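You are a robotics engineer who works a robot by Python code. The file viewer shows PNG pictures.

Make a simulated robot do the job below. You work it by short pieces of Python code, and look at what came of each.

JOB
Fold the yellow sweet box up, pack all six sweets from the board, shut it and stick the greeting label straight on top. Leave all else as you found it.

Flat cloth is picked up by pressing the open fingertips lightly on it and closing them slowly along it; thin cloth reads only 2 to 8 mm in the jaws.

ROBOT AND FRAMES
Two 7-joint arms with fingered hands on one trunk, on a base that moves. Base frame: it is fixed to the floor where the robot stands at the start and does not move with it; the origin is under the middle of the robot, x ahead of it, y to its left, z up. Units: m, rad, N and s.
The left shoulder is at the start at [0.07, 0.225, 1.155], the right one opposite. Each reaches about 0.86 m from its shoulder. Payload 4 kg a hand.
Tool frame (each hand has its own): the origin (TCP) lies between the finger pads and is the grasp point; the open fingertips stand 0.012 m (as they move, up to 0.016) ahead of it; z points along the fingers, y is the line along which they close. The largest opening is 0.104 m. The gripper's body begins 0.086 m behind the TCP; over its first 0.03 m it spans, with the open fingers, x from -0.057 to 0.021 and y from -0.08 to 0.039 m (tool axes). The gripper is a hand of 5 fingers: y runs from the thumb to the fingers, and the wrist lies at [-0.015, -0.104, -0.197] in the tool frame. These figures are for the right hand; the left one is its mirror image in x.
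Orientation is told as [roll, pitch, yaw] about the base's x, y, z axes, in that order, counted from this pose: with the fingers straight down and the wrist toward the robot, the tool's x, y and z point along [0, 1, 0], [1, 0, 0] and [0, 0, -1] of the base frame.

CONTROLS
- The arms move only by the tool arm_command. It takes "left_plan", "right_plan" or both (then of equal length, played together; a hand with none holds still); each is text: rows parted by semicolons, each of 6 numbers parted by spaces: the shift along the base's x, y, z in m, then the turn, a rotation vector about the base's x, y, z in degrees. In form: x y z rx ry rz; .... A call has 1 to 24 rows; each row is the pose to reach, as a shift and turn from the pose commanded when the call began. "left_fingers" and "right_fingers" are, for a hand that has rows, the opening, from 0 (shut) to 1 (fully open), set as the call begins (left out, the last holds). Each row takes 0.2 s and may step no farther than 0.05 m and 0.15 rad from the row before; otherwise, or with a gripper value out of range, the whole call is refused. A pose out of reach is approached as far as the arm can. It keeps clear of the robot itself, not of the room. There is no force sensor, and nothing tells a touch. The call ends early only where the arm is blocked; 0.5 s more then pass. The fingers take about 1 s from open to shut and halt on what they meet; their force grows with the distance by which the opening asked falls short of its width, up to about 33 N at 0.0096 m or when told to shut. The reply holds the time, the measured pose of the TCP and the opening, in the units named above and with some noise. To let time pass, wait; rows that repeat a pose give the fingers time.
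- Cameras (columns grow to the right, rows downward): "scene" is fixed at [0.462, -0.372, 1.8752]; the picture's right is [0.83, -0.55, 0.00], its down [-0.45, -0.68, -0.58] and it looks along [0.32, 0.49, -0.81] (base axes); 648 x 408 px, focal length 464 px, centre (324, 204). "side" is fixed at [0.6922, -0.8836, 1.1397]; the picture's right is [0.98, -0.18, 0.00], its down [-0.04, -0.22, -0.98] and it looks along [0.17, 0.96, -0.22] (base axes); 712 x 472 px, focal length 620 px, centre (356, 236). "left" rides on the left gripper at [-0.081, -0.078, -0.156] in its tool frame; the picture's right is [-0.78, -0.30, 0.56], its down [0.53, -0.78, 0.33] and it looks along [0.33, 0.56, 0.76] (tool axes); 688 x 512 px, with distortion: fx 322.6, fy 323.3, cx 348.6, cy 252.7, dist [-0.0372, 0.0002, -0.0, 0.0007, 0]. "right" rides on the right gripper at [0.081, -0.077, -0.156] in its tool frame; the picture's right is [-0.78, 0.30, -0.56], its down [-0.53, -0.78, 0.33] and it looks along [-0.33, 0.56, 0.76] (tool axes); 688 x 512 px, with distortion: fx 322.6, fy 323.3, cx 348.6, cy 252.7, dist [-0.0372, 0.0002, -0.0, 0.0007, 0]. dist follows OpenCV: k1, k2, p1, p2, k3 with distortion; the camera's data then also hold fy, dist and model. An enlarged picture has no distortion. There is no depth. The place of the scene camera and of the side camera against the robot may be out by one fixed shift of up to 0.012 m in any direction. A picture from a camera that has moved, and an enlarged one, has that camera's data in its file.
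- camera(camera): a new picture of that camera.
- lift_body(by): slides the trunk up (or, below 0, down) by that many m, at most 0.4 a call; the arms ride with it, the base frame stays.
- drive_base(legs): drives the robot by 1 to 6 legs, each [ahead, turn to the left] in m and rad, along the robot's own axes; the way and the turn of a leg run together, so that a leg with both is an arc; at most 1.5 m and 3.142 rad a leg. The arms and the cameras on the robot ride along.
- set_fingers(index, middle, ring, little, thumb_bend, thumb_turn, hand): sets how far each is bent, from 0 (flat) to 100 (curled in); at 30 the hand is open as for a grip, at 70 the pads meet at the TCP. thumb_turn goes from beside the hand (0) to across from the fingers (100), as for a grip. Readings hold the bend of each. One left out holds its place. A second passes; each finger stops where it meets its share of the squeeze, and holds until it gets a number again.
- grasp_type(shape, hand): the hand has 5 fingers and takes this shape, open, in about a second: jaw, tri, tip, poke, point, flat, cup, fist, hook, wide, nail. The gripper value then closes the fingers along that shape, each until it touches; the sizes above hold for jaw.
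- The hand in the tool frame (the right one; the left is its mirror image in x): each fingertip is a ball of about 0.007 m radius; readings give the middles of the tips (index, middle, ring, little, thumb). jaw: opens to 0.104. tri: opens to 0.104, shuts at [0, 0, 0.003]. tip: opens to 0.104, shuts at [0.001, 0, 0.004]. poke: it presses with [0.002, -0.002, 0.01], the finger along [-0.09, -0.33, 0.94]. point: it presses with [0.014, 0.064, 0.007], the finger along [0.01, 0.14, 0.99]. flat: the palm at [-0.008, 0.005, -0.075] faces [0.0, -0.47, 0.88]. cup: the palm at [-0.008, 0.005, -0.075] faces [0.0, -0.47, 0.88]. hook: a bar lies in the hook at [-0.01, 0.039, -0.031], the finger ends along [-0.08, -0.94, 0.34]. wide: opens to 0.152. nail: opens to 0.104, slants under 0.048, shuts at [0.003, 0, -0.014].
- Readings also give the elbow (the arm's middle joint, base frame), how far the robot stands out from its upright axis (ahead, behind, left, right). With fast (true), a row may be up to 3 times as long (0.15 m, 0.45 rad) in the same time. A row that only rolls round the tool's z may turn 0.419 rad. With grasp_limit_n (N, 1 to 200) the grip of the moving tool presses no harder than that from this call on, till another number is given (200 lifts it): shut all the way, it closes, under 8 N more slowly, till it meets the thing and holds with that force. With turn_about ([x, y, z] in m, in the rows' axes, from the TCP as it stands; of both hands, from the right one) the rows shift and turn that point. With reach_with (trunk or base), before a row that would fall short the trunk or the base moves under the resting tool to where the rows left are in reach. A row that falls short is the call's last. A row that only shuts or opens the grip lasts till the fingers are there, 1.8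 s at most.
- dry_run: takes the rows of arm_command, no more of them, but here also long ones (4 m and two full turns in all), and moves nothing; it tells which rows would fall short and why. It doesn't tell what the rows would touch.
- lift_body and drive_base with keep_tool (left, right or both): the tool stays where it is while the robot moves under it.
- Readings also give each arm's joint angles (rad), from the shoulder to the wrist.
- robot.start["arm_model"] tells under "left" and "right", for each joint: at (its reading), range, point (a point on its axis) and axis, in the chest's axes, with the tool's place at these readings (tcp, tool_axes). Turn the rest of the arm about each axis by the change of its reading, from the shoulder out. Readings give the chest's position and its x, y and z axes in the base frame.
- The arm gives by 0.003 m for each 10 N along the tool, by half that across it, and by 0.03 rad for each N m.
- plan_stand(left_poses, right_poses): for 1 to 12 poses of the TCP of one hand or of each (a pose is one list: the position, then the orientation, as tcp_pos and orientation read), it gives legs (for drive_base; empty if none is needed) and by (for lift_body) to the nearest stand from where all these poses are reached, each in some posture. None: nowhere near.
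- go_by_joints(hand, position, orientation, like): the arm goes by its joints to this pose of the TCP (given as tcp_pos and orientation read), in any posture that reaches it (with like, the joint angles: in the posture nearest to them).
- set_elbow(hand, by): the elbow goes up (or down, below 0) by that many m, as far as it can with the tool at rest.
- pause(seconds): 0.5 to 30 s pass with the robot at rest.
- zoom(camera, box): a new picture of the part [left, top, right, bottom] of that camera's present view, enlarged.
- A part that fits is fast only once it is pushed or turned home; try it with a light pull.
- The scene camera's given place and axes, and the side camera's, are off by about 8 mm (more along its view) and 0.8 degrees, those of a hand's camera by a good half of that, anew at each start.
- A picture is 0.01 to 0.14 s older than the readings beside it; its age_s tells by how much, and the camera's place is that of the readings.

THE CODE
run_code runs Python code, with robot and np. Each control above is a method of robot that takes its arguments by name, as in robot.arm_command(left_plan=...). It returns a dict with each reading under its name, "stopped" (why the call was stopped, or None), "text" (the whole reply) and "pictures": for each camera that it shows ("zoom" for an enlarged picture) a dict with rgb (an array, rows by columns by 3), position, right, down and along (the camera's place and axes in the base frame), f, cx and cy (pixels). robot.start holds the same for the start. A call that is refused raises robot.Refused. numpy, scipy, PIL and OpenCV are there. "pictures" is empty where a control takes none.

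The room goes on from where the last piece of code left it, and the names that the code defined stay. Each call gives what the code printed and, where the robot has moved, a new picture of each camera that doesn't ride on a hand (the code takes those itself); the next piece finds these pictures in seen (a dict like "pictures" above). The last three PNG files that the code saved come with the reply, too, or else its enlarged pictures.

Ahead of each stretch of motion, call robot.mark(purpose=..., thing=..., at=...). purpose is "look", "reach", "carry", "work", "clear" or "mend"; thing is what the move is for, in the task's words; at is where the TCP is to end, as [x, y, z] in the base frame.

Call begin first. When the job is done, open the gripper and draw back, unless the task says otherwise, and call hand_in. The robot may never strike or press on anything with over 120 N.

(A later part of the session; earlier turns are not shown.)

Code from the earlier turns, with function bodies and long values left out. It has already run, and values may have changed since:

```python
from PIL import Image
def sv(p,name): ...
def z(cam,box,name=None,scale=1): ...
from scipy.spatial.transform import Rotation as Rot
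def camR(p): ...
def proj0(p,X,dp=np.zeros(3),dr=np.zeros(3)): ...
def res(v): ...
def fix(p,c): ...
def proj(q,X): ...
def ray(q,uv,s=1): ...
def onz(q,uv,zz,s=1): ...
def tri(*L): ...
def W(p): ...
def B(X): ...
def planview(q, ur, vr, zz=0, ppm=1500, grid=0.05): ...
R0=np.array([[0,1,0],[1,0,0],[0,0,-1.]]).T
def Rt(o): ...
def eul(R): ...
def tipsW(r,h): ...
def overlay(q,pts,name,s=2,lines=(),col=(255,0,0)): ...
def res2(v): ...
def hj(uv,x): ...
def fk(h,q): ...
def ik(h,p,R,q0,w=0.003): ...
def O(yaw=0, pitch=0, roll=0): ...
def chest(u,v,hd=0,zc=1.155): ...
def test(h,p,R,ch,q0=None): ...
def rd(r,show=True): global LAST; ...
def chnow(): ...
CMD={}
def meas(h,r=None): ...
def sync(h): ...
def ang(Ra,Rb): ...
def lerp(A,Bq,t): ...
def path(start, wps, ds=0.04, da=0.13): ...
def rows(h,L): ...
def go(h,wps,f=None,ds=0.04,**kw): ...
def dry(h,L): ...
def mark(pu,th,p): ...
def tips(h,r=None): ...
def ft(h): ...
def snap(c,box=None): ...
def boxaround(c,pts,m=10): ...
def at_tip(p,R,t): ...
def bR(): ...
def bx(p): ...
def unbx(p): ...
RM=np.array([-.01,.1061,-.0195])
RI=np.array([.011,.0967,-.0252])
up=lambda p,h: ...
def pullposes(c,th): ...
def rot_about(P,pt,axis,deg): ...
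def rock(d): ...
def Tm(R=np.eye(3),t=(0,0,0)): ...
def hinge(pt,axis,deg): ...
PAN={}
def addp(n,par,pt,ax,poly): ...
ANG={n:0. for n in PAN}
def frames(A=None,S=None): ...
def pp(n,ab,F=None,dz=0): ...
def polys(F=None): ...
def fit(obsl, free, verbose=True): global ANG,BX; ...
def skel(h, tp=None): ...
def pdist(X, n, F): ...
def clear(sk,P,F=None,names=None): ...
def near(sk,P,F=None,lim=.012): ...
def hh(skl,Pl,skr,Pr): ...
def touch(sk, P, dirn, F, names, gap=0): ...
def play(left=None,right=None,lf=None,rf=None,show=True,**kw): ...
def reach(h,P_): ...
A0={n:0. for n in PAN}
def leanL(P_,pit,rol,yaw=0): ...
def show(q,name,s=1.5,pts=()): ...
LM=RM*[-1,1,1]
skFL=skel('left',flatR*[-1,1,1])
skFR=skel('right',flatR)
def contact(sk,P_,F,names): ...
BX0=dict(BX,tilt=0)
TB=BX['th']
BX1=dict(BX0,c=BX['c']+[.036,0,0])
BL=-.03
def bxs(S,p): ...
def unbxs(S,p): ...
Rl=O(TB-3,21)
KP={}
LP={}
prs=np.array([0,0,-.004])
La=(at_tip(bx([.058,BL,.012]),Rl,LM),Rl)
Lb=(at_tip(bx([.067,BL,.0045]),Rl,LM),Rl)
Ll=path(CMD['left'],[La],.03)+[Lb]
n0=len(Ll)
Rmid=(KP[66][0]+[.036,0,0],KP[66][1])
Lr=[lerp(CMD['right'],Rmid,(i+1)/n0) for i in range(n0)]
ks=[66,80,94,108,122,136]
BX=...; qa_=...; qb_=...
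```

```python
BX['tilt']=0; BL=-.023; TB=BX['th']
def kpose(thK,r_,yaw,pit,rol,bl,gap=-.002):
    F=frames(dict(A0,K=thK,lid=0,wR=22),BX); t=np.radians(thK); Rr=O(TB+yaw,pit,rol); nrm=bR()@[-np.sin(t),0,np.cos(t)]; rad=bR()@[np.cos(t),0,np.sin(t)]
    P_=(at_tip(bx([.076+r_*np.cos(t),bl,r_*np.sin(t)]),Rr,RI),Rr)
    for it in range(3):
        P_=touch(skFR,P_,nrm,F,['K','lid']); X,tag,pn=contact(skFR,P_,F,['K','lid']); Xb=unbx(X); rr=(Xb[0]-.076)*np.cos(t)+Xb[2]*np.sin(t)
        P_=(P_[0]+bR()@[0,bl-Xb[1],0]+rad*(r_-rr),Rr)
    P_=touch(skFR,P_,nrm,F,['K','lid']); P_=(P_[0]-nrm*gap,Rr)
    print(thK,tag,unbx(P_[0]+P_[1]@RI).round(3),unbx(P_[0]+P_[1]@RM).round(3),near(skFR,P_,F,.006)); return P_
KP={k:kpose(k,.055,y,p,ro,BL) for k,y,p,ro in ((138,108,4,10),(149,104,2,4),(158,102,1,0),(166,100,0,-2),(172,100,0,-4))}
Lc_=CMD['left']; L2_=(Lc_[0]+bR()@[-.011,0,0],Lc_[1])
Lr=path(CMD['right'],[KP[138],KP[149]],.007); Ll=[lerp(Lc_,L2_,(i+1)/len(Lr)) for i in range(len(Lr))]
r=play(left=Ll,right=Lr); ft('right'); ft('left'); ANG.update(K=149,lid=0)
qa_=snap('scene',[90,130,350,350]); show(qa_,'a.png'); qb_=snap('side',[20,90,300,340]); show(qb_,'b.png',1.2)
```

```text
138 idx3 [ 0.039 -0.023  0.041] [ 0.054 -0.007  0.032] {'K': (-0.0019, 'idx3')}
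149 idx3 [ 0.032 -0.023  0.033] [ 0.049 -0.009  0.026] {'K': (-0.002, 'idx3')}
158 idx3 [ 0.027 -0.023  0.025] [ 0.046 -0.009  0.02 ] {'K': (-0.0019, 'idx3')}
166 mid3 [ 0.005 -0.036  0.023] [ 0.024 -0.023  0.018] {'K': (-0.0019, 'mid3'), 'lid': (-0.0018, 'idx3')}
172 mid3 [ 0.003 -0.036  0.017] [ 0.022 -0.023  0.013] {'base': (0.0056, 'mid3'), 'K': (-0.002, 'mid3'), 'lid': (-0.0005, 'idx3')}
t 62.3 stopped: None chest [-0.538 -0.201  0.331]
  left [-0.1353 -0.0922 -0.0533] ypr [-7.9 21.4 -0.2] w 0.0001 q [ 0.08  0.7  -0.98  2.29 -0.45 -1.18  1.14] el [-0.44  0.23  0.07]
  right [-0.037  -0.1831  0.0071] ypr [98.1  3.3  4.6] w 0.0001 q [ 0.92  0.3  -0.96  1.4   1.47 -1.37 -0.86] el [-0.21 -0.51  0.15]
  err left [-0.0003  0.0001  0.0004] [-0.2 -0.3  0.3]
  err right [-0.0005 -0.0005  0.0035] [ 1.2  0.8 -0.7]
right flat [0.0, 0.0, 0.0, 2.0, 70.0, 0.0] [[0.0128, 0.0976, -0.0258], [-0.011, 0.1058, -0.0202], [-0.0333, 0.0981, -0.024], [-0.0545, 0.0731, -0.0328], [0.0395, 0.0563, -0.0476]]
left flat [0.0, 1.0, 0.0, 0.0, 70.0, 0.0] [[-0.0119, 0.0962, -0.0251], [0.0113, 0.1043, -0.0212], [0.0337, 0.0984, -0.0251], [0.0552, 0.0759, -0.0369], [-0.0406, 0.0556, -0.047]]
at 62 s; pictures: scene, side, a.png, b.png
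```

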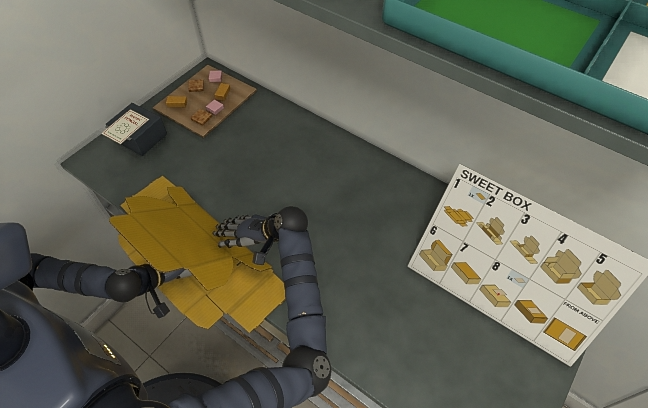

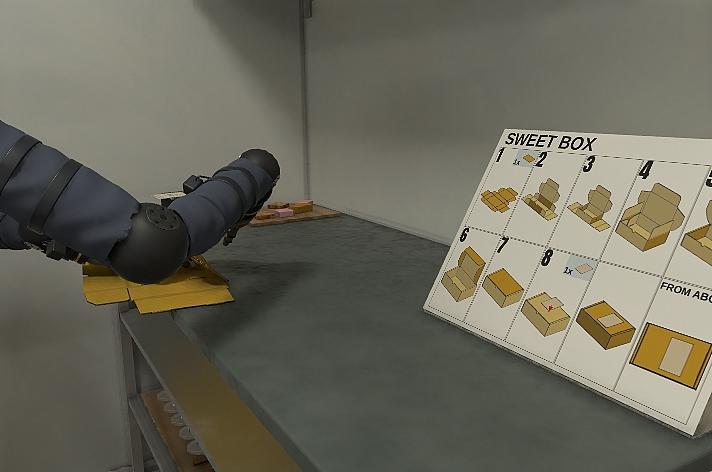

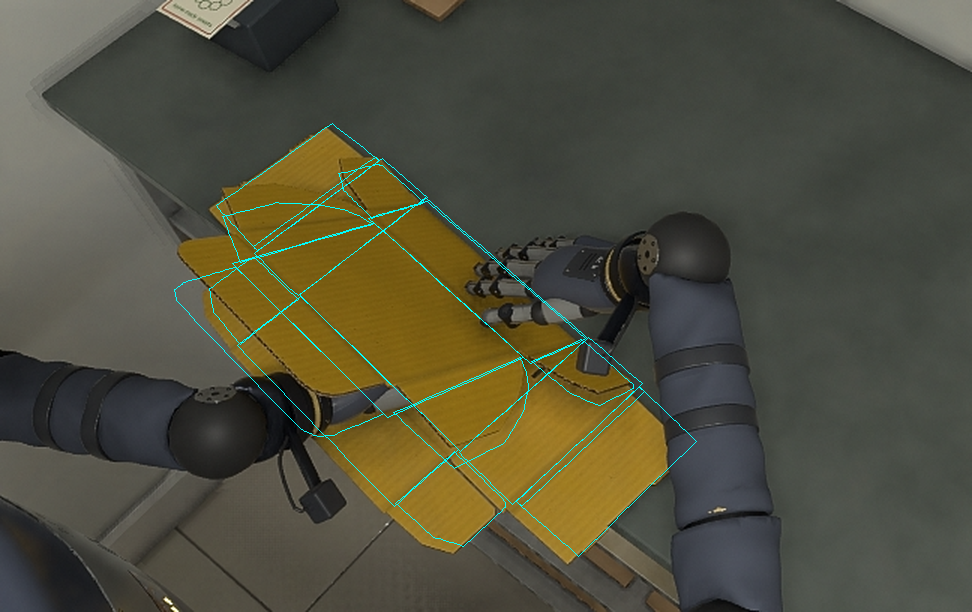

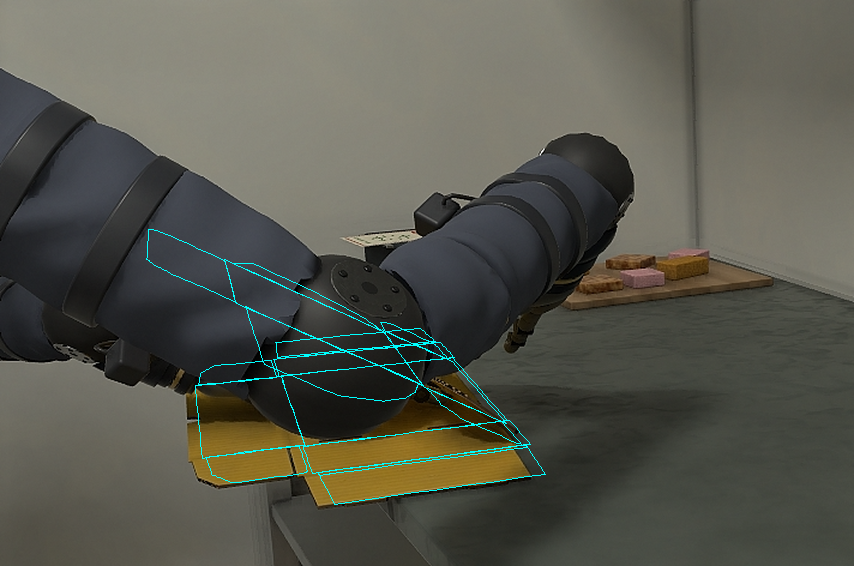

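```python
ANG.update(K=140)
fit([(qa_,1.5,'iL',(.0702,.264),(327,129)),(qa_,1.5,'iR',(-.0702,-.264),(569,564)),(qa_,1.5,'wL',(.267,.168),(225,188)),(qa_,1.5,'wR',(.267,-.168),(452,446)),
(qa_,1.5,'tuck',(.355,.097),(179,243)),(qa_,1.5,'eKR',(.1295,-.1865),(598,394)),(qa_,1.5,'eKL',(.1295,.1865),(339,159)),(qa_,1.5,'eKR',(.084,-.1865),(629,385)),
(qb_,1.2,'iR',(.0702,-.264),(535,475)),(qb_,1.2,'iR',(-.0702,-.264),(320,506))],['u','v','th','K','lid'])
print(near(skel('right'),meas('right')), unbx(tips('right')))
print(near(skel('left'),meas('left')),unbx(tips('left')))
show(snap('left'),'a.png',1.3); show(snap('right'),'b.png',1.3)
```

```text
{'u': np.float64(-96.0), 'v': np.float64(-61.0), 'th': np.float64(-5.5), 'K': np.float64(131.2), 'lid': np.float64(11.2)} res mm [3.8 2.5 2.2 5.7 3.7 1.8 3.  5.9 1.2 1.1]
{'K': (-0.0077, 'idx3'), 'lid': (-0.0058, 'th2')} [[ 0.0375 -0.0253  0.0394]
 [ 0.0581 -0.0114  0.0324]
 [ 0.0818 -0.0136  0.034 ]
 [ 0.109  -0.0331  0.0396]
 [ 0.0234 -0.0725  0.0609]]
{'base': (-0.0026, 'mid3'), 'F': (0.0081, 'th1'), 'K': (0.0037, 'mid2'), 'counter': (0.0009, 'mid3')} [[ 0.0438 -0.05    0.0051]
 [ 0.0537 -0.0272  0.0044]
 [ 0.0477 -0.0045  0.0058]
 [ 0.0234  0.018   0.0085]
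 [-0.0032 -0.0767  0.0108]]
at 62 s; pictures: a.png, b.png
```

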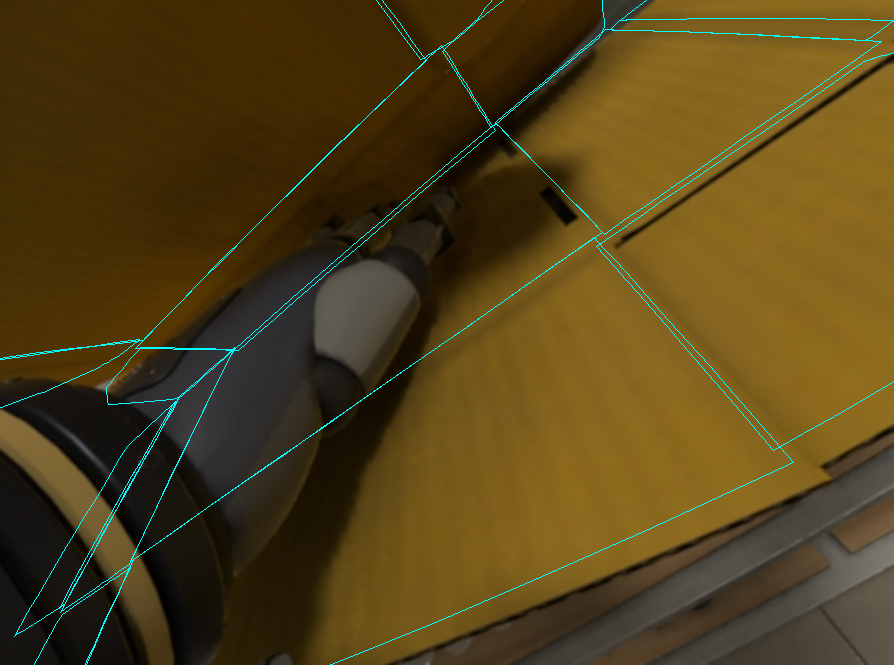

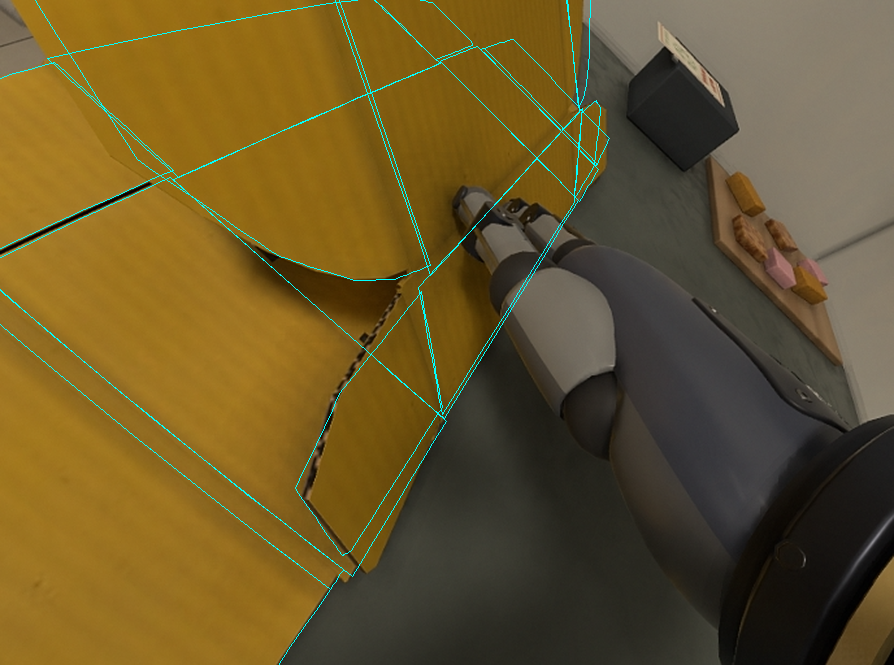

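```python
qc_=snap('right'); ql_=snap('left'); ANG.update(K=140,lid=0)
fit([(qa_,1.5,'iL',(.0702,.264),(327,129)),(qa_,1.5,'iR',(-.0702,-.264),(569,564)),(qa_,1.5,'wL',(.267,.168),(225,188)),(qa_,1.5,'wR',(.267,-.168),(452,446)),
(qa_,1.5,'tuck',(.355,.097),(179,243)),(qa_,1.5,'eKR',(.1295,-.1865),(598,394)),(qa_,1.5,'eKL',(.1295,.1865),(339,159)),(qa_,1.5,'eKR',(.084,-.1865),(629,385)),(qa_,1.5,'lid',(.296,-.107),(392,384)),
(qb_,1.2,'iR',(.0702,-.264),(535,475)),(qb_,1.2,'iR',(-.0702,-.264),(320,506)),
(qc_,1.3,'eKR',(.1295,-.1865),(304,497)),(qc_,1.3,'eKR',(.084,-.1865),(366,572),-.003),(qc_,1.3,'lid',(.149,-.107),(407,271)),(qc_,1.3,'base',(-.078,-.116),(152,183)),(qc_,1.3,'wR',(.212,-.168),(111,157))],['u','v','th','K','lid','eKR','eKL','wR'])
print(near(skel('right'),meas('right')));print(near(skel('left'),meas('left')))
z('right',[210,250,400,460],'a.png',1.4); z('left',[340,0,500,130],'b.png',1.4)
```

```text
{'u': np.float64(-98.7), 'v': np.float64(-63.6), 'th': np.float64(-5.2), 'K': np.float64(136.1), 'lid': np.float64(2.4), 'eKR': np.float64(-7.8), 'eKL': np.float64(-9.4), 'wR': np.float64(26.6)} res mm [1.6 1.9 1.  0.4 1.  2.6 1.2 2.2 1.9 1.9 0.5 1.5 0.9 1.  7.3 2.6]
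{'K': (-0.0041, 'idx3'), 'lid': (0.001, 'th2')}
{'base': (-0.0026, 'mid3'), 'F': (0.0084, 'th1'), 'K': (-0.0011, 'mid2'), 'lid': (0.0067, 'mid1'), 'counter': (0.0009, 'mid3')}
at 62 s; pictures: a.png, b.png
```

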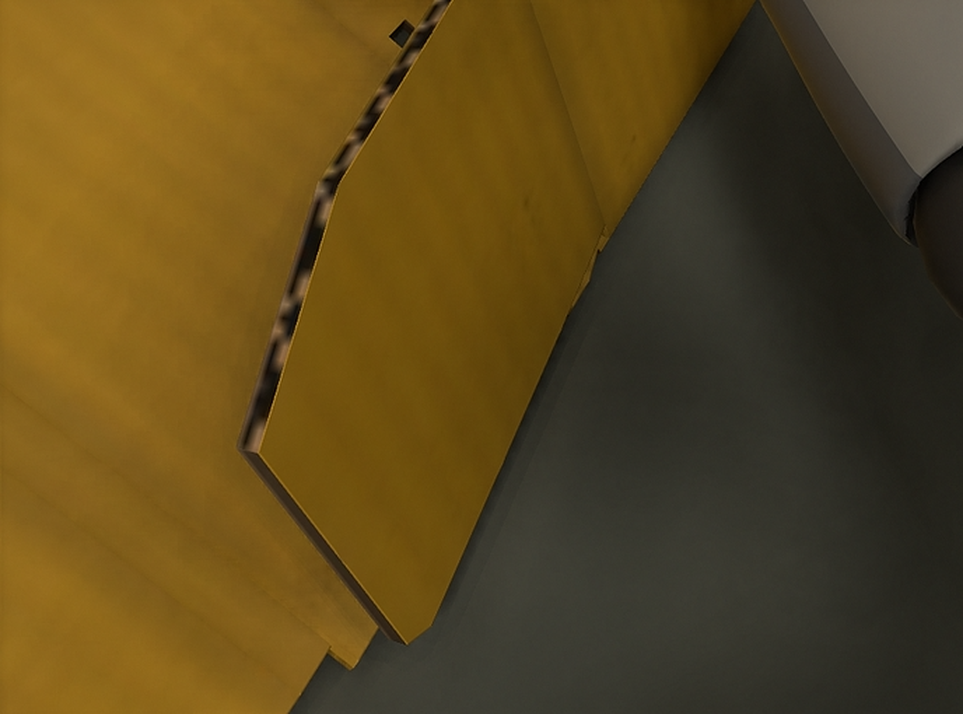

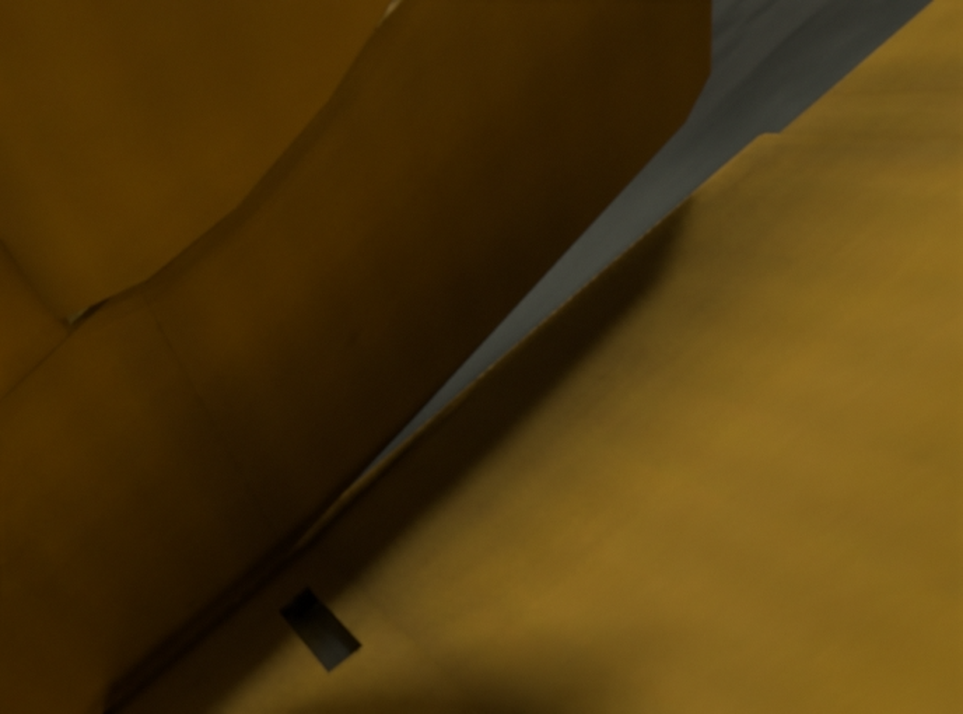

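```python
a0=snap('right')
r=rd(robot.pause(seconds=10)); m=meas('right'); print((m[0]-CMD['right'][0]).round(4),np.degrees(Rot.from_matrix(m[1]@CMD['right'][1].T).as_rotvec()).round(1)); ft('right')
a1=snap('right'); Image.fromarray(np.hstack([a0['rgb'],a1['rgb']])).save('a.png')
```

```text
t 72.3 stopped: None chest [-0.539 -0.2    0.331]
  left [-0.1369 -0.0913 -0.0519] ypr [-8.  21.5 -0.2] w 0.0959 q [ 0.07  0.7  -0.98  2.29 -0.46 -1.17  1.14] el [-0.44  0.23  0.07]
  right [-0.0379 -0.1817  0.0065] ypr [98.4  3.6  4.6] w 0.0959 q [ 0.92  0.3  -0.96  1.4   1.47 -1.37 -0.87] el [-0.21 -0.51  0.15]
[-0.0014  0.001   0.0029] [ 1.5  0.8 -0.5]
right flat [0.0, 0.0, 0.0, 3.0, 70.0, 0.0] [[0.012, 0.0957, -0.0261], [-0.011, 0.1058, -0.0202], [-0.0333, 0.0981, -0.024], [-0.0535, 0.0732, -0.0329], [0.0395, 0.0563, -0.0476]]
at 72 s; pictures: scene, side, a.png
```

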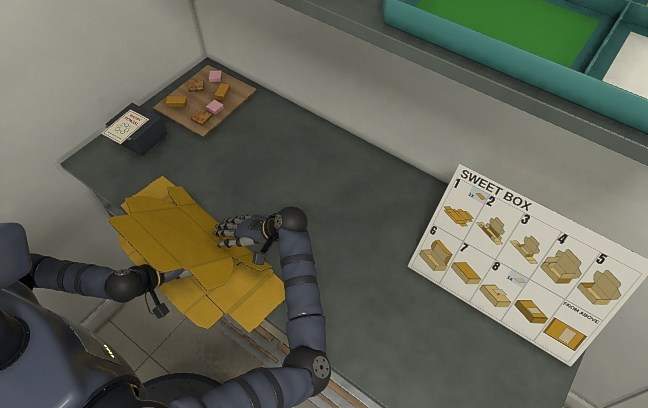

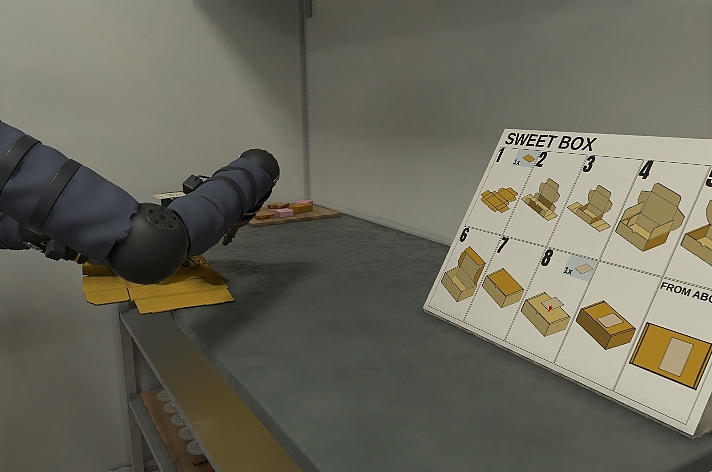

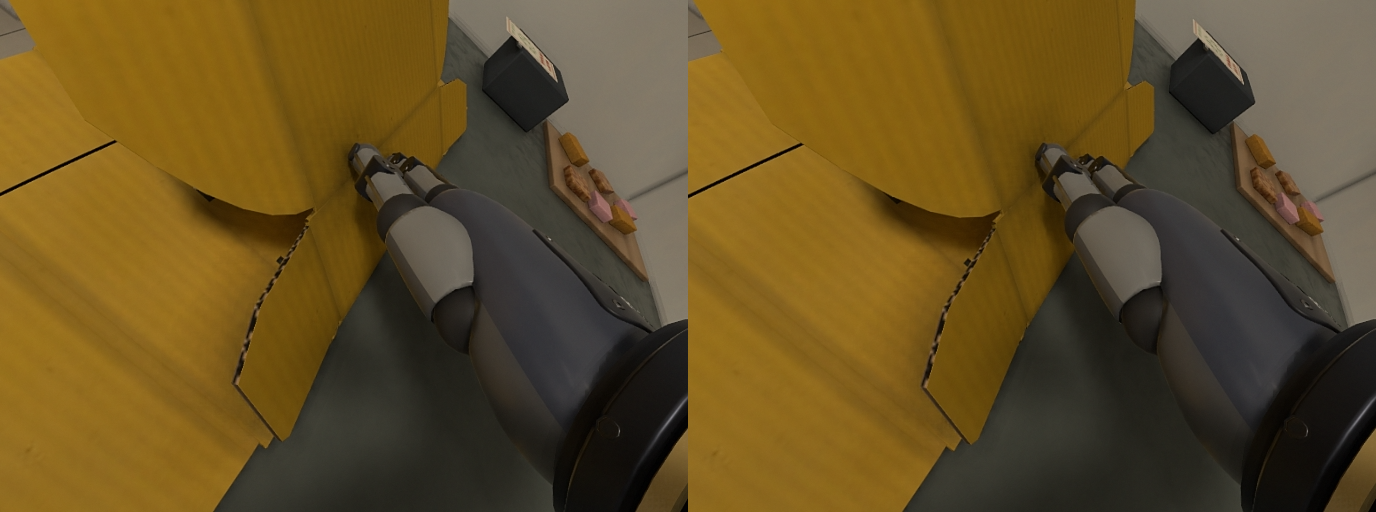

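```python
BX['tilt']=0; TB=BX['th']; ANG.update(eKR=0,eKL=0,wR=22,lid=0)
wp=[]
for (a_,b_,h_,yaw,pit,rol) in ((.055,-.035,.058,110,6,6),(.088,-.06,.062,110,10,0),(.118,-.095,.055,106,12,-6),(.14,-.13,.042,104,13,-10),(.145,-.165,.034,102,13,-10)):
    Rr=O(TB+yaw,pit,rol); wp.append((at_tip(bx([a_,b_,h_]),Rr,RI),Rr)); print(reach('right',wp[-1]),[ (k,min(v[0] for v in clear(skFR,wp[-1],frames(dict(ANG,K=k)),['K','lid','wR','eKR']).values())) for k in (55,62,70,90)])
Lr=path(CMD['right'],wp,.02); Lc_=CMD['left']; L2_=(Lc_[0]+bR()@[.014,0,-.002],Lc_[1]); Ll=[lerp(Lc_,L2_,min(1,(i+1)/4)) for i in range(len(Lr))]
mark('reach','right back ear of the sweet box',wp[-1][0])
r=play(left=Ll,right=Lr); ANG.update(K=62)
qa_=snap('scene',[110,110,370,350]); show(qa_,'a.png'); qc_=snap('right'); show(qc_,'b.png',1.3)
```

```text
0.55 [(55, -0.0267), (62, -0.0175), (70, -0.0159), (90, -0.0104)]
0.559 [(55, -0.0142), (62, -0.0142), (70, -0.0101), (90, -0.0089)]
0.553 [(55, -0.0091), (62, -0.0007), (70, -0.0052), (90, 0.014)]
0.556 [(55, 0.0001), (62, 0.0057), (70, 0.0135), (90, 0.033)]
0.554 [(55, 0.0211), (62, 0.0244), (70, 0.0294), (90, 0.0434)]
t 75.3 stopped: None chest [-0.538 -0.2    0.332]
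  left [-0.1214 -0.0941 -0.0528] ypr [-8.2 21.5  0. ] w 0.0959 q [ 0.12  0.7  -0.98  2.26 -0.42 -1.17  1.14] el [-0.42  0.22  0.07]
  right [ 0.0539 -0.3283 -0.0121] ypr [96.8 13.  -9.6] w 0.0 q [ 0.83  0.5  -0.74  1.18  1.65 -1.31 -1.44] el [-0.24 -0.57  0.14]
  err left [-0.0002 -0.0005  0.0029] [-0.1 -0.5  0. ]
  err right [-0.0023 -0.0005 -0.0021] [-0.   0.4  0.1]
at 75 s; pictures: scene, side, a.png, b.png
```

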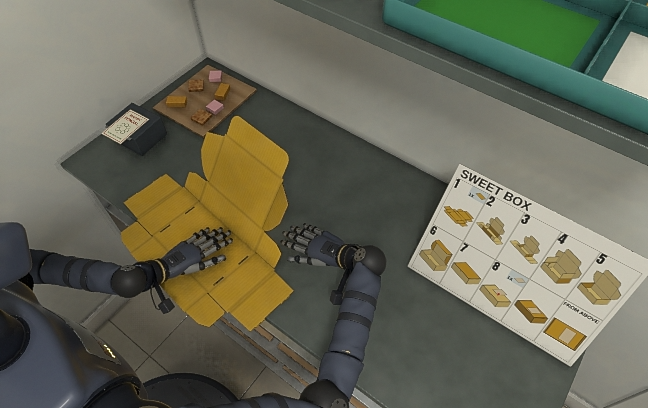

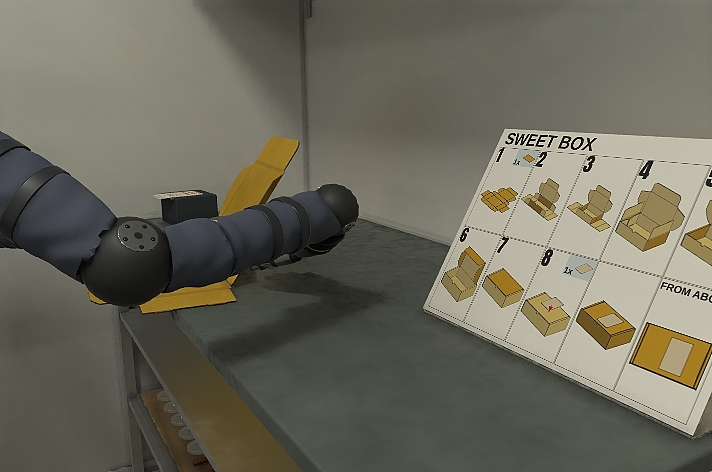

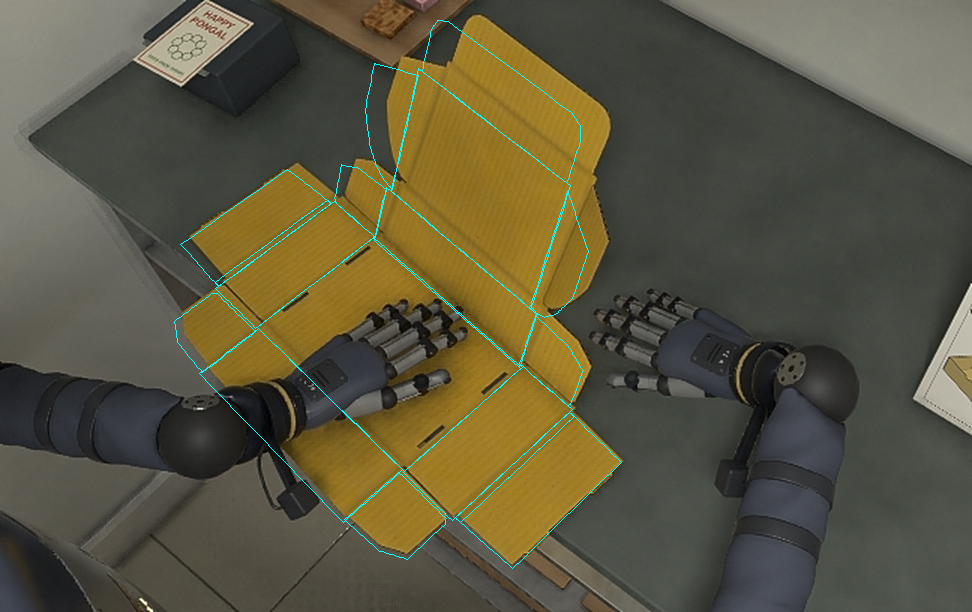

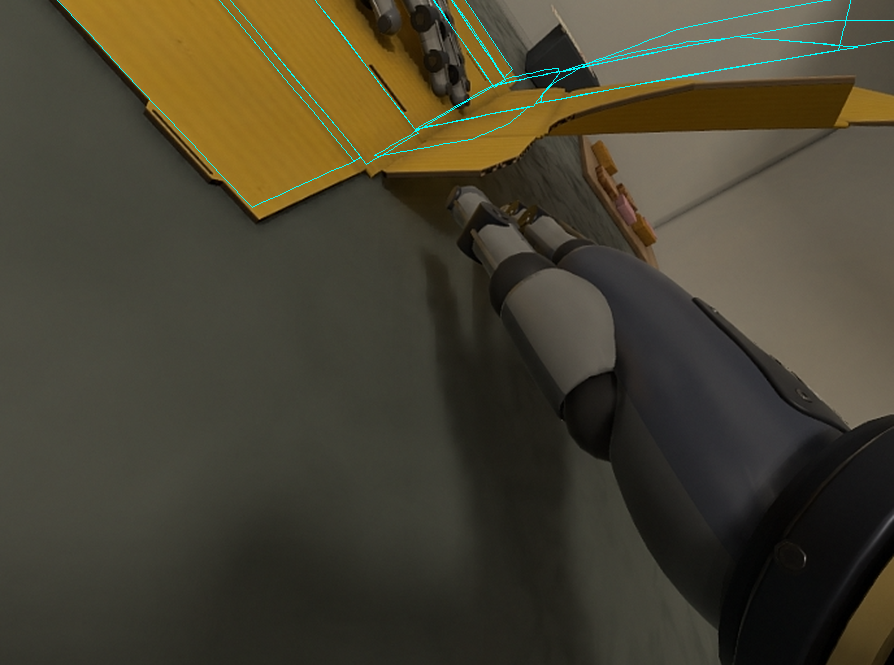

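```python
ANG.update(K=54)
fit([(qa_,1.5,'iL',(.0702,.264),(297,163)),(qa_,1.5,'iL',(-.0702,.264),(189,237)),(qa_,1.5,'iR',(.0702,-.264),(623,461)),(qa_,1.5,'iR',(-.0702,-.264),(511,564)),(qa_,1.5,'wL',(.267,.168),(399,57)),(qa_,1.5,'lid',(.296,.107),(448,62)),(qa_,1.5,'lid',(.296,-.107),(597,178)),(qa_,1.5,'eKL',(.1295,.1865),(355,159)),(qa_,1.5,'eKR',(.1295,-.1865),(591,366)),(qa_,1.5,'wR',(.267,-.168),(607,239)),
(qa_,1.5,'base',(.0405,-.1113),(494,383)),(qa_,1.5,'base',(-.0405,-.1113),(431,437)),(qa_,1.5,'base',(.0405,.1113),(358,255)),(qa_,1.5,'base',(-.0405,.1113),(295,302)),
(qc_,1.3,'iR',(.0702,-.264),(258,218)),(qc_,1.3,'eKR',(.1295,-.1865),(482,171)),(qc_,1.3,'wR',(.267,-.168),(853,77)),(qc_,1.3,'lid',(.296,-.107),(848,123))],['u','v','th','K','lid','eKR','wR'])
```

```text
{'u': np.float64(-91.2), 'v': np.float64(-62.7), 'th': np.float64(-6.2), 'K': np.float64(55.9), 'lid': np.float64(-1.5), 'eKR': np.float64(-2.7), 'wR': np.float64(24.0)} res mm [0.7 0.4 0.8 2.  2.7 0.4 1.  1.5 1.6 2.2 0.9 0.6 0.7 0.5 1.6 1.1 1.9 1.9]
at 75 s; pictures: none, as the robot has not moved
```

```python
ANG.update(lid=0,eKR=0); TB=BX['th']
def pushpose(sk,panel,ab,Rr,tipv,A,S=None,names=None,gap=0,keep=True):
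    # pose whose hand touches the outer face of the panel at ab
    F=frames(A,S); nrm=F[panel][:3,2]; X0=pp(panel,ab,F); P_=(at_tip(X0,Rr,tipv),Rr); names=names or [panel]
    def tch(P_):
        s=-.03
        for _ in range(200):
            d=min(v[0] for v in clear(sk,(P_[0]+nrm*s,Rr),F,names).values())
            if d<2e-4 or s>.03: break
            s+=max(d*.9,2e-4)
        return P_[0]+nrm*s,Rr
    P_=tch(P_); X,tag,pn=contact(sk,P_,F,names); loc=(X-F[panel][:3,3])@F[panel][:3,:3]
    return (P_[0]-nrm*gap,Rr),tag,loc.round(3),F
EP=[]
for e,yaw,pit,rol in ((0,104,12,-8),(20,102,10,-6),(42,96,6,-4),(64,84,2,0),(86,68,-2,0),(108,52,-6,0),(128,40,-10,0),(148,32,-14,0)):
    Rr=O(TB+yaw,pit,rol); tv=RI if e<50 else RM
    P_,tag,loc,F=pushpose(skFR,'eKR',(.076+.03,-.1145-.052),Rr,tv,dict(ANG,eKR=e,K=56+8*np.cos(np.radians(e))))
    EP.append(P_); print(e,tag,loc,unbx(P_[0]+P_[1]@RM).round(3),near(skFR,P_,F,.008),reach('right',P_),hh(skFL,meas('left'),skFR,P_),near(skFL,meas('left'),F,.006).get('eKR'))
```

```text
0 idx2 [ 0.12  -0.189 -0.011] [ 0.12  -0.152  0.019] {'eKR': (0.0, 'idx2')} 0.529 (0.109, 'idx3', 'mid3') None
20 idx3 [ 0.106 -0.166 -0.01 ] [ 0.1   -0.152  0.028] {'eKR': (0.0, 'idx3')} 0.501 (0.102, 'idx3', 'mid3') None
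42 idx3 [ 0.106 -0.167 -0.01 ] [ 0.085 -0.147  0.035] {'eKR': (-0.0, 'idx3')} 0.462 (0.089, 'th2', 'idx3') None
64 idx3 [ 0.1   -0.189 -0.01 ] [ 0.055 -0.147  0.046] {'eKR': (0.0, 'idx3')} 0.394 (0.076, 'th2', 'idx3') None
86 idx3 [ 0.098 -0.189 -0.01 ] [ 0.05  -0.127  0.052] {'eKR': (0.0, 'idx3')} 0.34 (0.057, 'th2', 'idx3') None
108 mid3 [ 0.106 -0.166 -0.01 ] [ 0.052 -0.107  0.054] {'eKR': (0.0, 'mid3')} 0.32 (0.043, 'th2', 'idx3') None
128 mid3 [ 0.106 -0.167 -0.01 ] [ 0.059 -0.089  0.051] {'eKR': (-0.0, 'mid3')} 0.336 (0.037, 'idx2', 'idx3') None
148 mid3 [ 0.106 -0.167 -0.01 ] [ 0.069 -0.075  0.044] {'eKR': (-0.0, 'mid3')} 0.367 (0.028, 'idx2', 'idx3') None
at 75 s; pictures: none, as the robot has not moved
```

```python
import inspect
print(PAN); print(ANG); print(BX); print(A0)
for P in EP: print(np.round(P[0],4), np.round(eul(P[1]),1))
print(CMD)
```

```text
{'base': (None, array([ 0.    ,  0.    , -0.0015]), (0, 1, 0), array([[-0.076, -0.118,  0.   ],
       [ 0.076, -0.118,  0.   ],
       [ 0.076,  0.118,  0.   ],
       [-0.076,  0.118,  0.   ]])), 'F': ('base', array([-0.076 ,  0.    , -0.0015]), (0, 1, 0), array([[-0.076 , -0.1155,  0.    ],
       [-0.147 , -0.1155,  0.    ],
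       [-0.147 ,  0.1155,  0.    ],
       [-0.076 ,  0.1155,  0.    ]])), 'K': ('base', array([ 0.076 ,  0.    , -0.0015]), (0, -1, 0), array([[ 0.076 , -0.1155,  0.    ],
       [ 0.147 , -0.1155,  0.    ],
       [ 0.147 ,  0.1155,  0.    ],
       [ 0.076 ,  0.1155,  0.    ]])), 'lid': ('K', array([ 0.147 ,  0.    , -0.0015]), (0, -1, 0), array([[ 0.147, -0.107,  0.   ],
       [ 0.296, -0.107,  0.   ],
       [ 0.296,  0.107,  0.   ],
       [ 0.147,  0.107,  0.   ]])), 'tuck': ('lid', array([ 0.296 ,  0.    , -0.0015]), (0, -1, 0), array([[ 0.296, -0.102,  0.   ],
       [ 0.343, -0.102,  0.   ],
       [ 0.355, -0.097,  0.   ],
       [ 0.361, -0.084,  0.   ],
       [ 0.361,  0.084,  0.   ],
       [ 0.355,  0.097,  0.   ],
       [ 0.343,  0.102,  0.   ],
       [ 0.296,  0.102,  0.   ]])), 'eFR': ('F', array([ 0.    , -0.1145, -0.0015]), (-1, 0, 0), array([[-0.08  , -0.1145,  0.    ],
       [-0.08  , -0.183 ,  0.    ],
       [-0.084 , -0.1865,  0.    ],
       [-0.1295, -0.1865,  0.    ],
       [-0.1415, -0.162 ,  0.    ],
       [-0.1445, -0.1145,  0.    ]])), 'eKR': ('K', array([ 0.    , -0.1145, -0.0015]), (-1, 0, 0), array([[ 0.08  , -0.1145,  0.    ],
       [ 0.08  , -0.183 ,  0.    ],
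       [ 0.084 , -0.1865,  0.    ],
       [ 0.1295, -0.1865,  0.    ],
       [ 0.1415, -0.162 ,  0.    ],
       [ 0.1445, -0.1145,  0.    ]])), 'oR': ('base', array([ 0.    , -0.118 , -0.0015]), (-1, 0, 0), array([[-0.0775, -0.118 ,  0.    ],
       [-0.0775, -0.189 ,  0.    ],
       [ 0.0775, -0.189 ,  0.    ],
       [ 0.0775, -0.118 ,  0.    ]])), 'bR': ('oR', array([ 0.    , -0.1895, -0.0015]), (-1, 0, 0), array([[-0.0735, -0.189 ,  0.    ],
       [-0.0735, -0.196 ,  0.    ],
       [ 0.0735, -0.196 ,  0.    ],
       [ 0.0735, -0.189 ,  0.    ]])), 'iR': ('bR', array([ 0.    , -0.196 , -0.0015]), (-1, 0, 0), array([[-0.0735, -0.196 ,  0.    ],
       [-0.0702, -0.264 ,  0.    ],
       [ 0.0702, -0.264 ,  0.    ],
       [ 0.0735, -0.196 ,  0.    ]])), 'wR': ('lid', array([ 0.    , -0.106 , -0.0015]), (-1, 0, 0), array([[ 0.15 , -0.106,  0.   ],
       [ 0.153, -0.121,  0.   ],
       [ 0.16 , -0.134,  0.   ],
       [ 0.178, -0.151,  0.   ],
       [ 0.212, -0.168,  0.   ],
       [ 0.267, -0.168,  0.   ],
       [ 0.289, -0.106,  0.   ]])), 'eFL': ('F', array([ 0.    ,  0.1145, -0.0015]), (1, 0, 0), array([[-0.08  ,  0.1145,  0.    ],
       [-0.08  ,  0.183 ,  0.    ],
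       [-0.084 ,  0.1865,  0.    ],
       [-0.1295,  0.1865,  0.    ],
       [-0.1415,  0.162 ,  0.    ],
       [-0.1445,  0.1145,  0.    ]])), 'eKL': ('K', array([ 0.    ,  0.1145, -0.0015]), (1, 0, 0), array([[0.08  , 0.1145, 0.    ],
       [0.08  , 0.183 , 0.    ],
       [0.084 , 0.1865, 0.    ],
       [0.1295, 0.1865, 0.    ],
       [0.1415, 0.162 , 0.    ],
       [0.1445, 0.1145, 0.    ]])), 'oL': ('base', array([ 0.    ,  0.118 , -0.0015]), (1, 0, 0), array([[-0.0775,  0.118 ,  0.    ],
       [-0.0775,  0.189 ,  0.    ],
       [ 0.0775,  0.189 ,  0.    ],
       [ 0.0775,  0.118 ,  0.    ]])), 'bL': ('oL', array([ 0.    ,  0.1895, -0.0015]), (1, 0, 0), array([[-0.0735,  0.189 ,  0.    ],
       [-0.0735,  0.196 ,  0.    ],
       [ 0.0735,  0.196 ,  0.    ],
       [ 0.0735,  0.189 ,  0.    ]])), 'iL': ('bL', array([ 0.    ,  0.196 , -0.0015]), (1, 0, 0), array([[-0.0735,  0.196 ,  0.    ],
       [-0.0702,  0.264 ,  0.    ],
       [ 0.0702,  0.264 ,  0.    ],
       [ 0.0735,  0.196 ,  0.    ]])), 'wL': ('lid', array([ 0.    ,  0.106 , -0.0015]), (1, 0, 0), array([[0.15 , 0.106, 0.   ],
       [0.153, 0.121, 0.   ],
       [0.16 , 0.134, 0.   ],
       [0.178, 0.151, 0.   ],
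       [0.212, 0.168, 0.   ],
       [0.267, 0.168, 0.   ],
       [0.289, 0.106, 0.   ]]))}
{'base': 0.0, 'F': 0, 'K': np.float64(55.87184883712105), 'lid': 0, 'tuck': 0, 'eFR': 0.0, 'eKR': 0, 'oR': 0, 'bR': 0.0, 'iR': 0.0, 'wR': np.float64(24.028163666197315), 'eFL': 0.0, 'eKL': 0, 'oL': 0.0, 'bL': 0.0, 'iL': 0.0, 'wL': 0.0}
{'c': array([-0.0912, -0.0627,  0.    ]), 'th': np.float64(-6.21764192677991), 'tilt': 0}
{'base': 0.0, 'F': 0.0, 'K': 0.0, 'lid': 0.0, 'tuck': 0.0, 'eFR': 0.0, 'eKR': 0.0, 'oR': 0.0, 'bR': 0.0, 'iR': 0.0, 'wR': 0.0, 'eFL': 0.0, 'eKL': 0.0, 'oL': 0.0, 'bL': 0.0, 'iL': 0.0, 'wL': 0.0}
[ 0.0175 -0.3261 -0.0233] [-0.1 -0.2  1.7]
[-0.0064 -0.326  -0.0106] [-0.1 -0.2  1.7]
[-0.0314 -0.3213  0.004 ] [-0.1 -0.1  1.6]
[-0.0844 -0.3158  0.0224] [-0.  -0.   1.4]
[-0.1147 -0.2838  0.036 ] [0.  0.  1.1]
[-0.1332 -0.2443  0.0453] [0.  0.1 0.8]
[-0.1375 -0.2094  0.0501] [-0.   0.2  0.6]
[-0.1317 -0.1825  0.0507] [0.  0.2 0.4]
{'right': (array([ 0.0563, -0.3278, -0.0101]), array([[-0.9825, -0.1151,  0.1463],
       [-0.0775,  0.9675,  0.2405],
       [-0.1692,  0.225 , -0.9596]])), 'left': (array([-0.1211, -0.0936, -0.0557]), array([[ 0.1425,  0.9241,  0.3547],
       [ 0.9898, -0.133 , -0.0511],
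       [ 0.    ,  0.3584, -0.9336]]))}
at 75 s; pictures: none, as the robot has not moved
```

```python
qs=snap('scene',[110,110,370,350]); qd=snap('side',[60,80,340,340])
show(qs,'a.png',1.5); show(qd,'b.png',1.5)
```

```text
(q, name, s=1.5, pts=())
at 75 s; pictures: a.png, b.png
```

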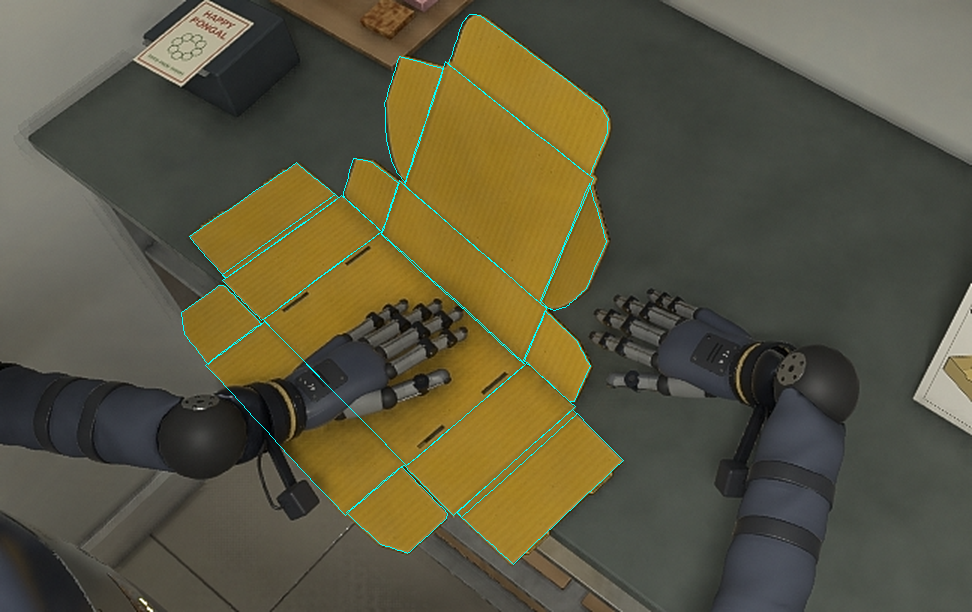

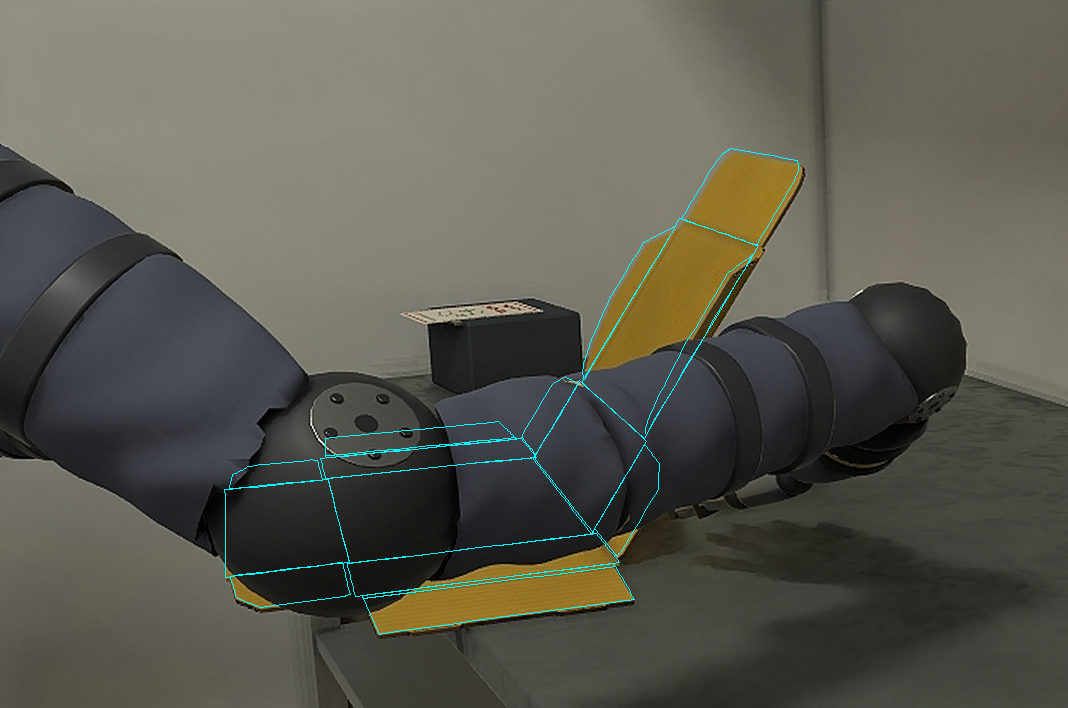

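```python
def eul2(R):
    y,p,r=Rot.from_matrix(R@R0.T).as_euler('ZYX',degrees=True); return np.round([y,-p,r],1)
skL=skel('left'); skR=skel('right')
for e,P_ in zip([0,20,42,64,86,108,130,148],EP):
    # find the ear angle at first touch
    best=None
    for ee in np.arange(160,-20,-1.):
        A=dict(ANG); A['eKR']=ee; F=frames(A)
        d=clear(skR,P_,F,['eKR'])['eKR'][0]
        if d<0.0005: best=ee;break
    X,tag,pn=contact(skR,P_,F,['eKR']); loc=(X-F['eKR'][:3,3])@F['eKR'][:3,:3]
    print(e,best,eul2(P_[1]),tag,loc.round(3),near(skR,P_,F,.01),hh(skL,meas('left'),skR,P_),reach('right',P_))
```

```text
0 7.0 [97.8 12.  -8. ] idx2 [ 0.124 -0.19  -0.01 ] {'eKR': (-0.0004, 'idx2')} (0.109, 'idx3', 'mid3') 0.529
20 26.0 [95.8 10.  -6. ] idx2 [ 0.115 -0.182 -0.011] {'eKR': (0.0004, 'idx2')} (0.102, 'idx3', 'mid3') 0.501
42 44.0 [89.8  6.  -4. ] idx3 [ 0.103 -0.17  -0.01 ] {'eKR': (-0.0004, 'idx3')} (0.091, 'th2', 'idx3') 0.462
64 63.0 [77.8  2.  -0. ] idx3 [ 0.096 -0.192 -0.008] {'eKR': (-0.0, 'idx3')} (0.078, 'th2', 'idx3') 0.394
86 85.0 [61.8 -2.   0. ] idx3 [ 0.098 -0.191 -0.009] {'eKR': (-0.0, 'idx3')} (0.058, 'th2', 'idx3') 0.34
108 108.0 [45.8 -6.   0. ] mid3 [ 0.109 -0.165 -0.01 ] {'eKR': (0.0003, 'mid3')} (0.045, 'th2', 'idx3') 0.32
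130 129.0 [ 33.8 -10.   -0. ] mid3 [ 0.111 -0.164 -0.01 ] {'eKR': (-0.0001, 'mid3')} (0.038, 'idx2', 'idx3') 0.336
148 151.0 [ 25.8 -14.    0. ] mid3 [ 0.111 -0.163 -0.01 ] {'eKR': (-0.0, 'mid3')} (0.03, 'idx2', 'idx3') 0.367
at 75 s; pictures: none, as the robot has not moved
```

```python
EP2=list(EP)
for i,e in ((3,64),(4,86)):
    A=dict(ANG); A['eKR']=e; F=frames(A)
    d=F['eKR'][:3,1]  # toward the hinge
    Pn=(EP[i][0]+d*.012,EP[i][1]); Pn=touch(skR,Pn,F['eKR'][:3,2],F,['eKR'])
    X,tag,pn=contact(skR,Pn,F,['eKR']); print(e,tag,((X-F['eKR'][:3,3])@F['eKR'][:3,:3]).round(3),near(skR,Pn,F,.012),hh(skL,meas('left'),skR,Pn))
    EP2[i]=Pn
L=path(CMD['right'],EP2,.018); print(len(L))
mark('work','right back ear of the sweet box',EP2[-1][0])
r=play(right=L)
qs=snap('scene',[110,110,370,350]); qd=snap('side',[60,80,340,340])
ANG['eKR']=148
show(qs,'a.png',1.5); show(qd,'b.png',1.5)
```

```text
64 idx3 [ 0.096 -0.18  -0.01 ] {'eKR': (0.0001, 'idx3')} (0.075, 'th2', 'idx3')
86 idx3 [ 0.098 -0.179 -0.01 ] {'eKR': (0.0001, 'idx3')} (0.057, 'th2', 'idx3')
20
t 79.8 stopped: None chest [-0.539 -0.2    0.332]
  left [-0.1214 -0.0941 -0.0528] ypr [-8.3 21.8  0.2] w 0.0959 q [ 0.12  0.7  -0.98  2.26 -0.42 -1.17  1.14] el [-0.42  0.22  0.07]
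  right [-0.134  -0.1807  0.0488] ypr [ 25.6 -13.8   0.2] w 0.0 q [ 0.81  0.23 -1.04  2.06  0.62 -1.86  0.85] el [-0.23 -0.49  0.12]
  err right [-0.0023  0.0018 -0.0019] [ 0.3 -0.1 -0.2]
at 80 s; pictures: scene, side, a.png, b.png
```

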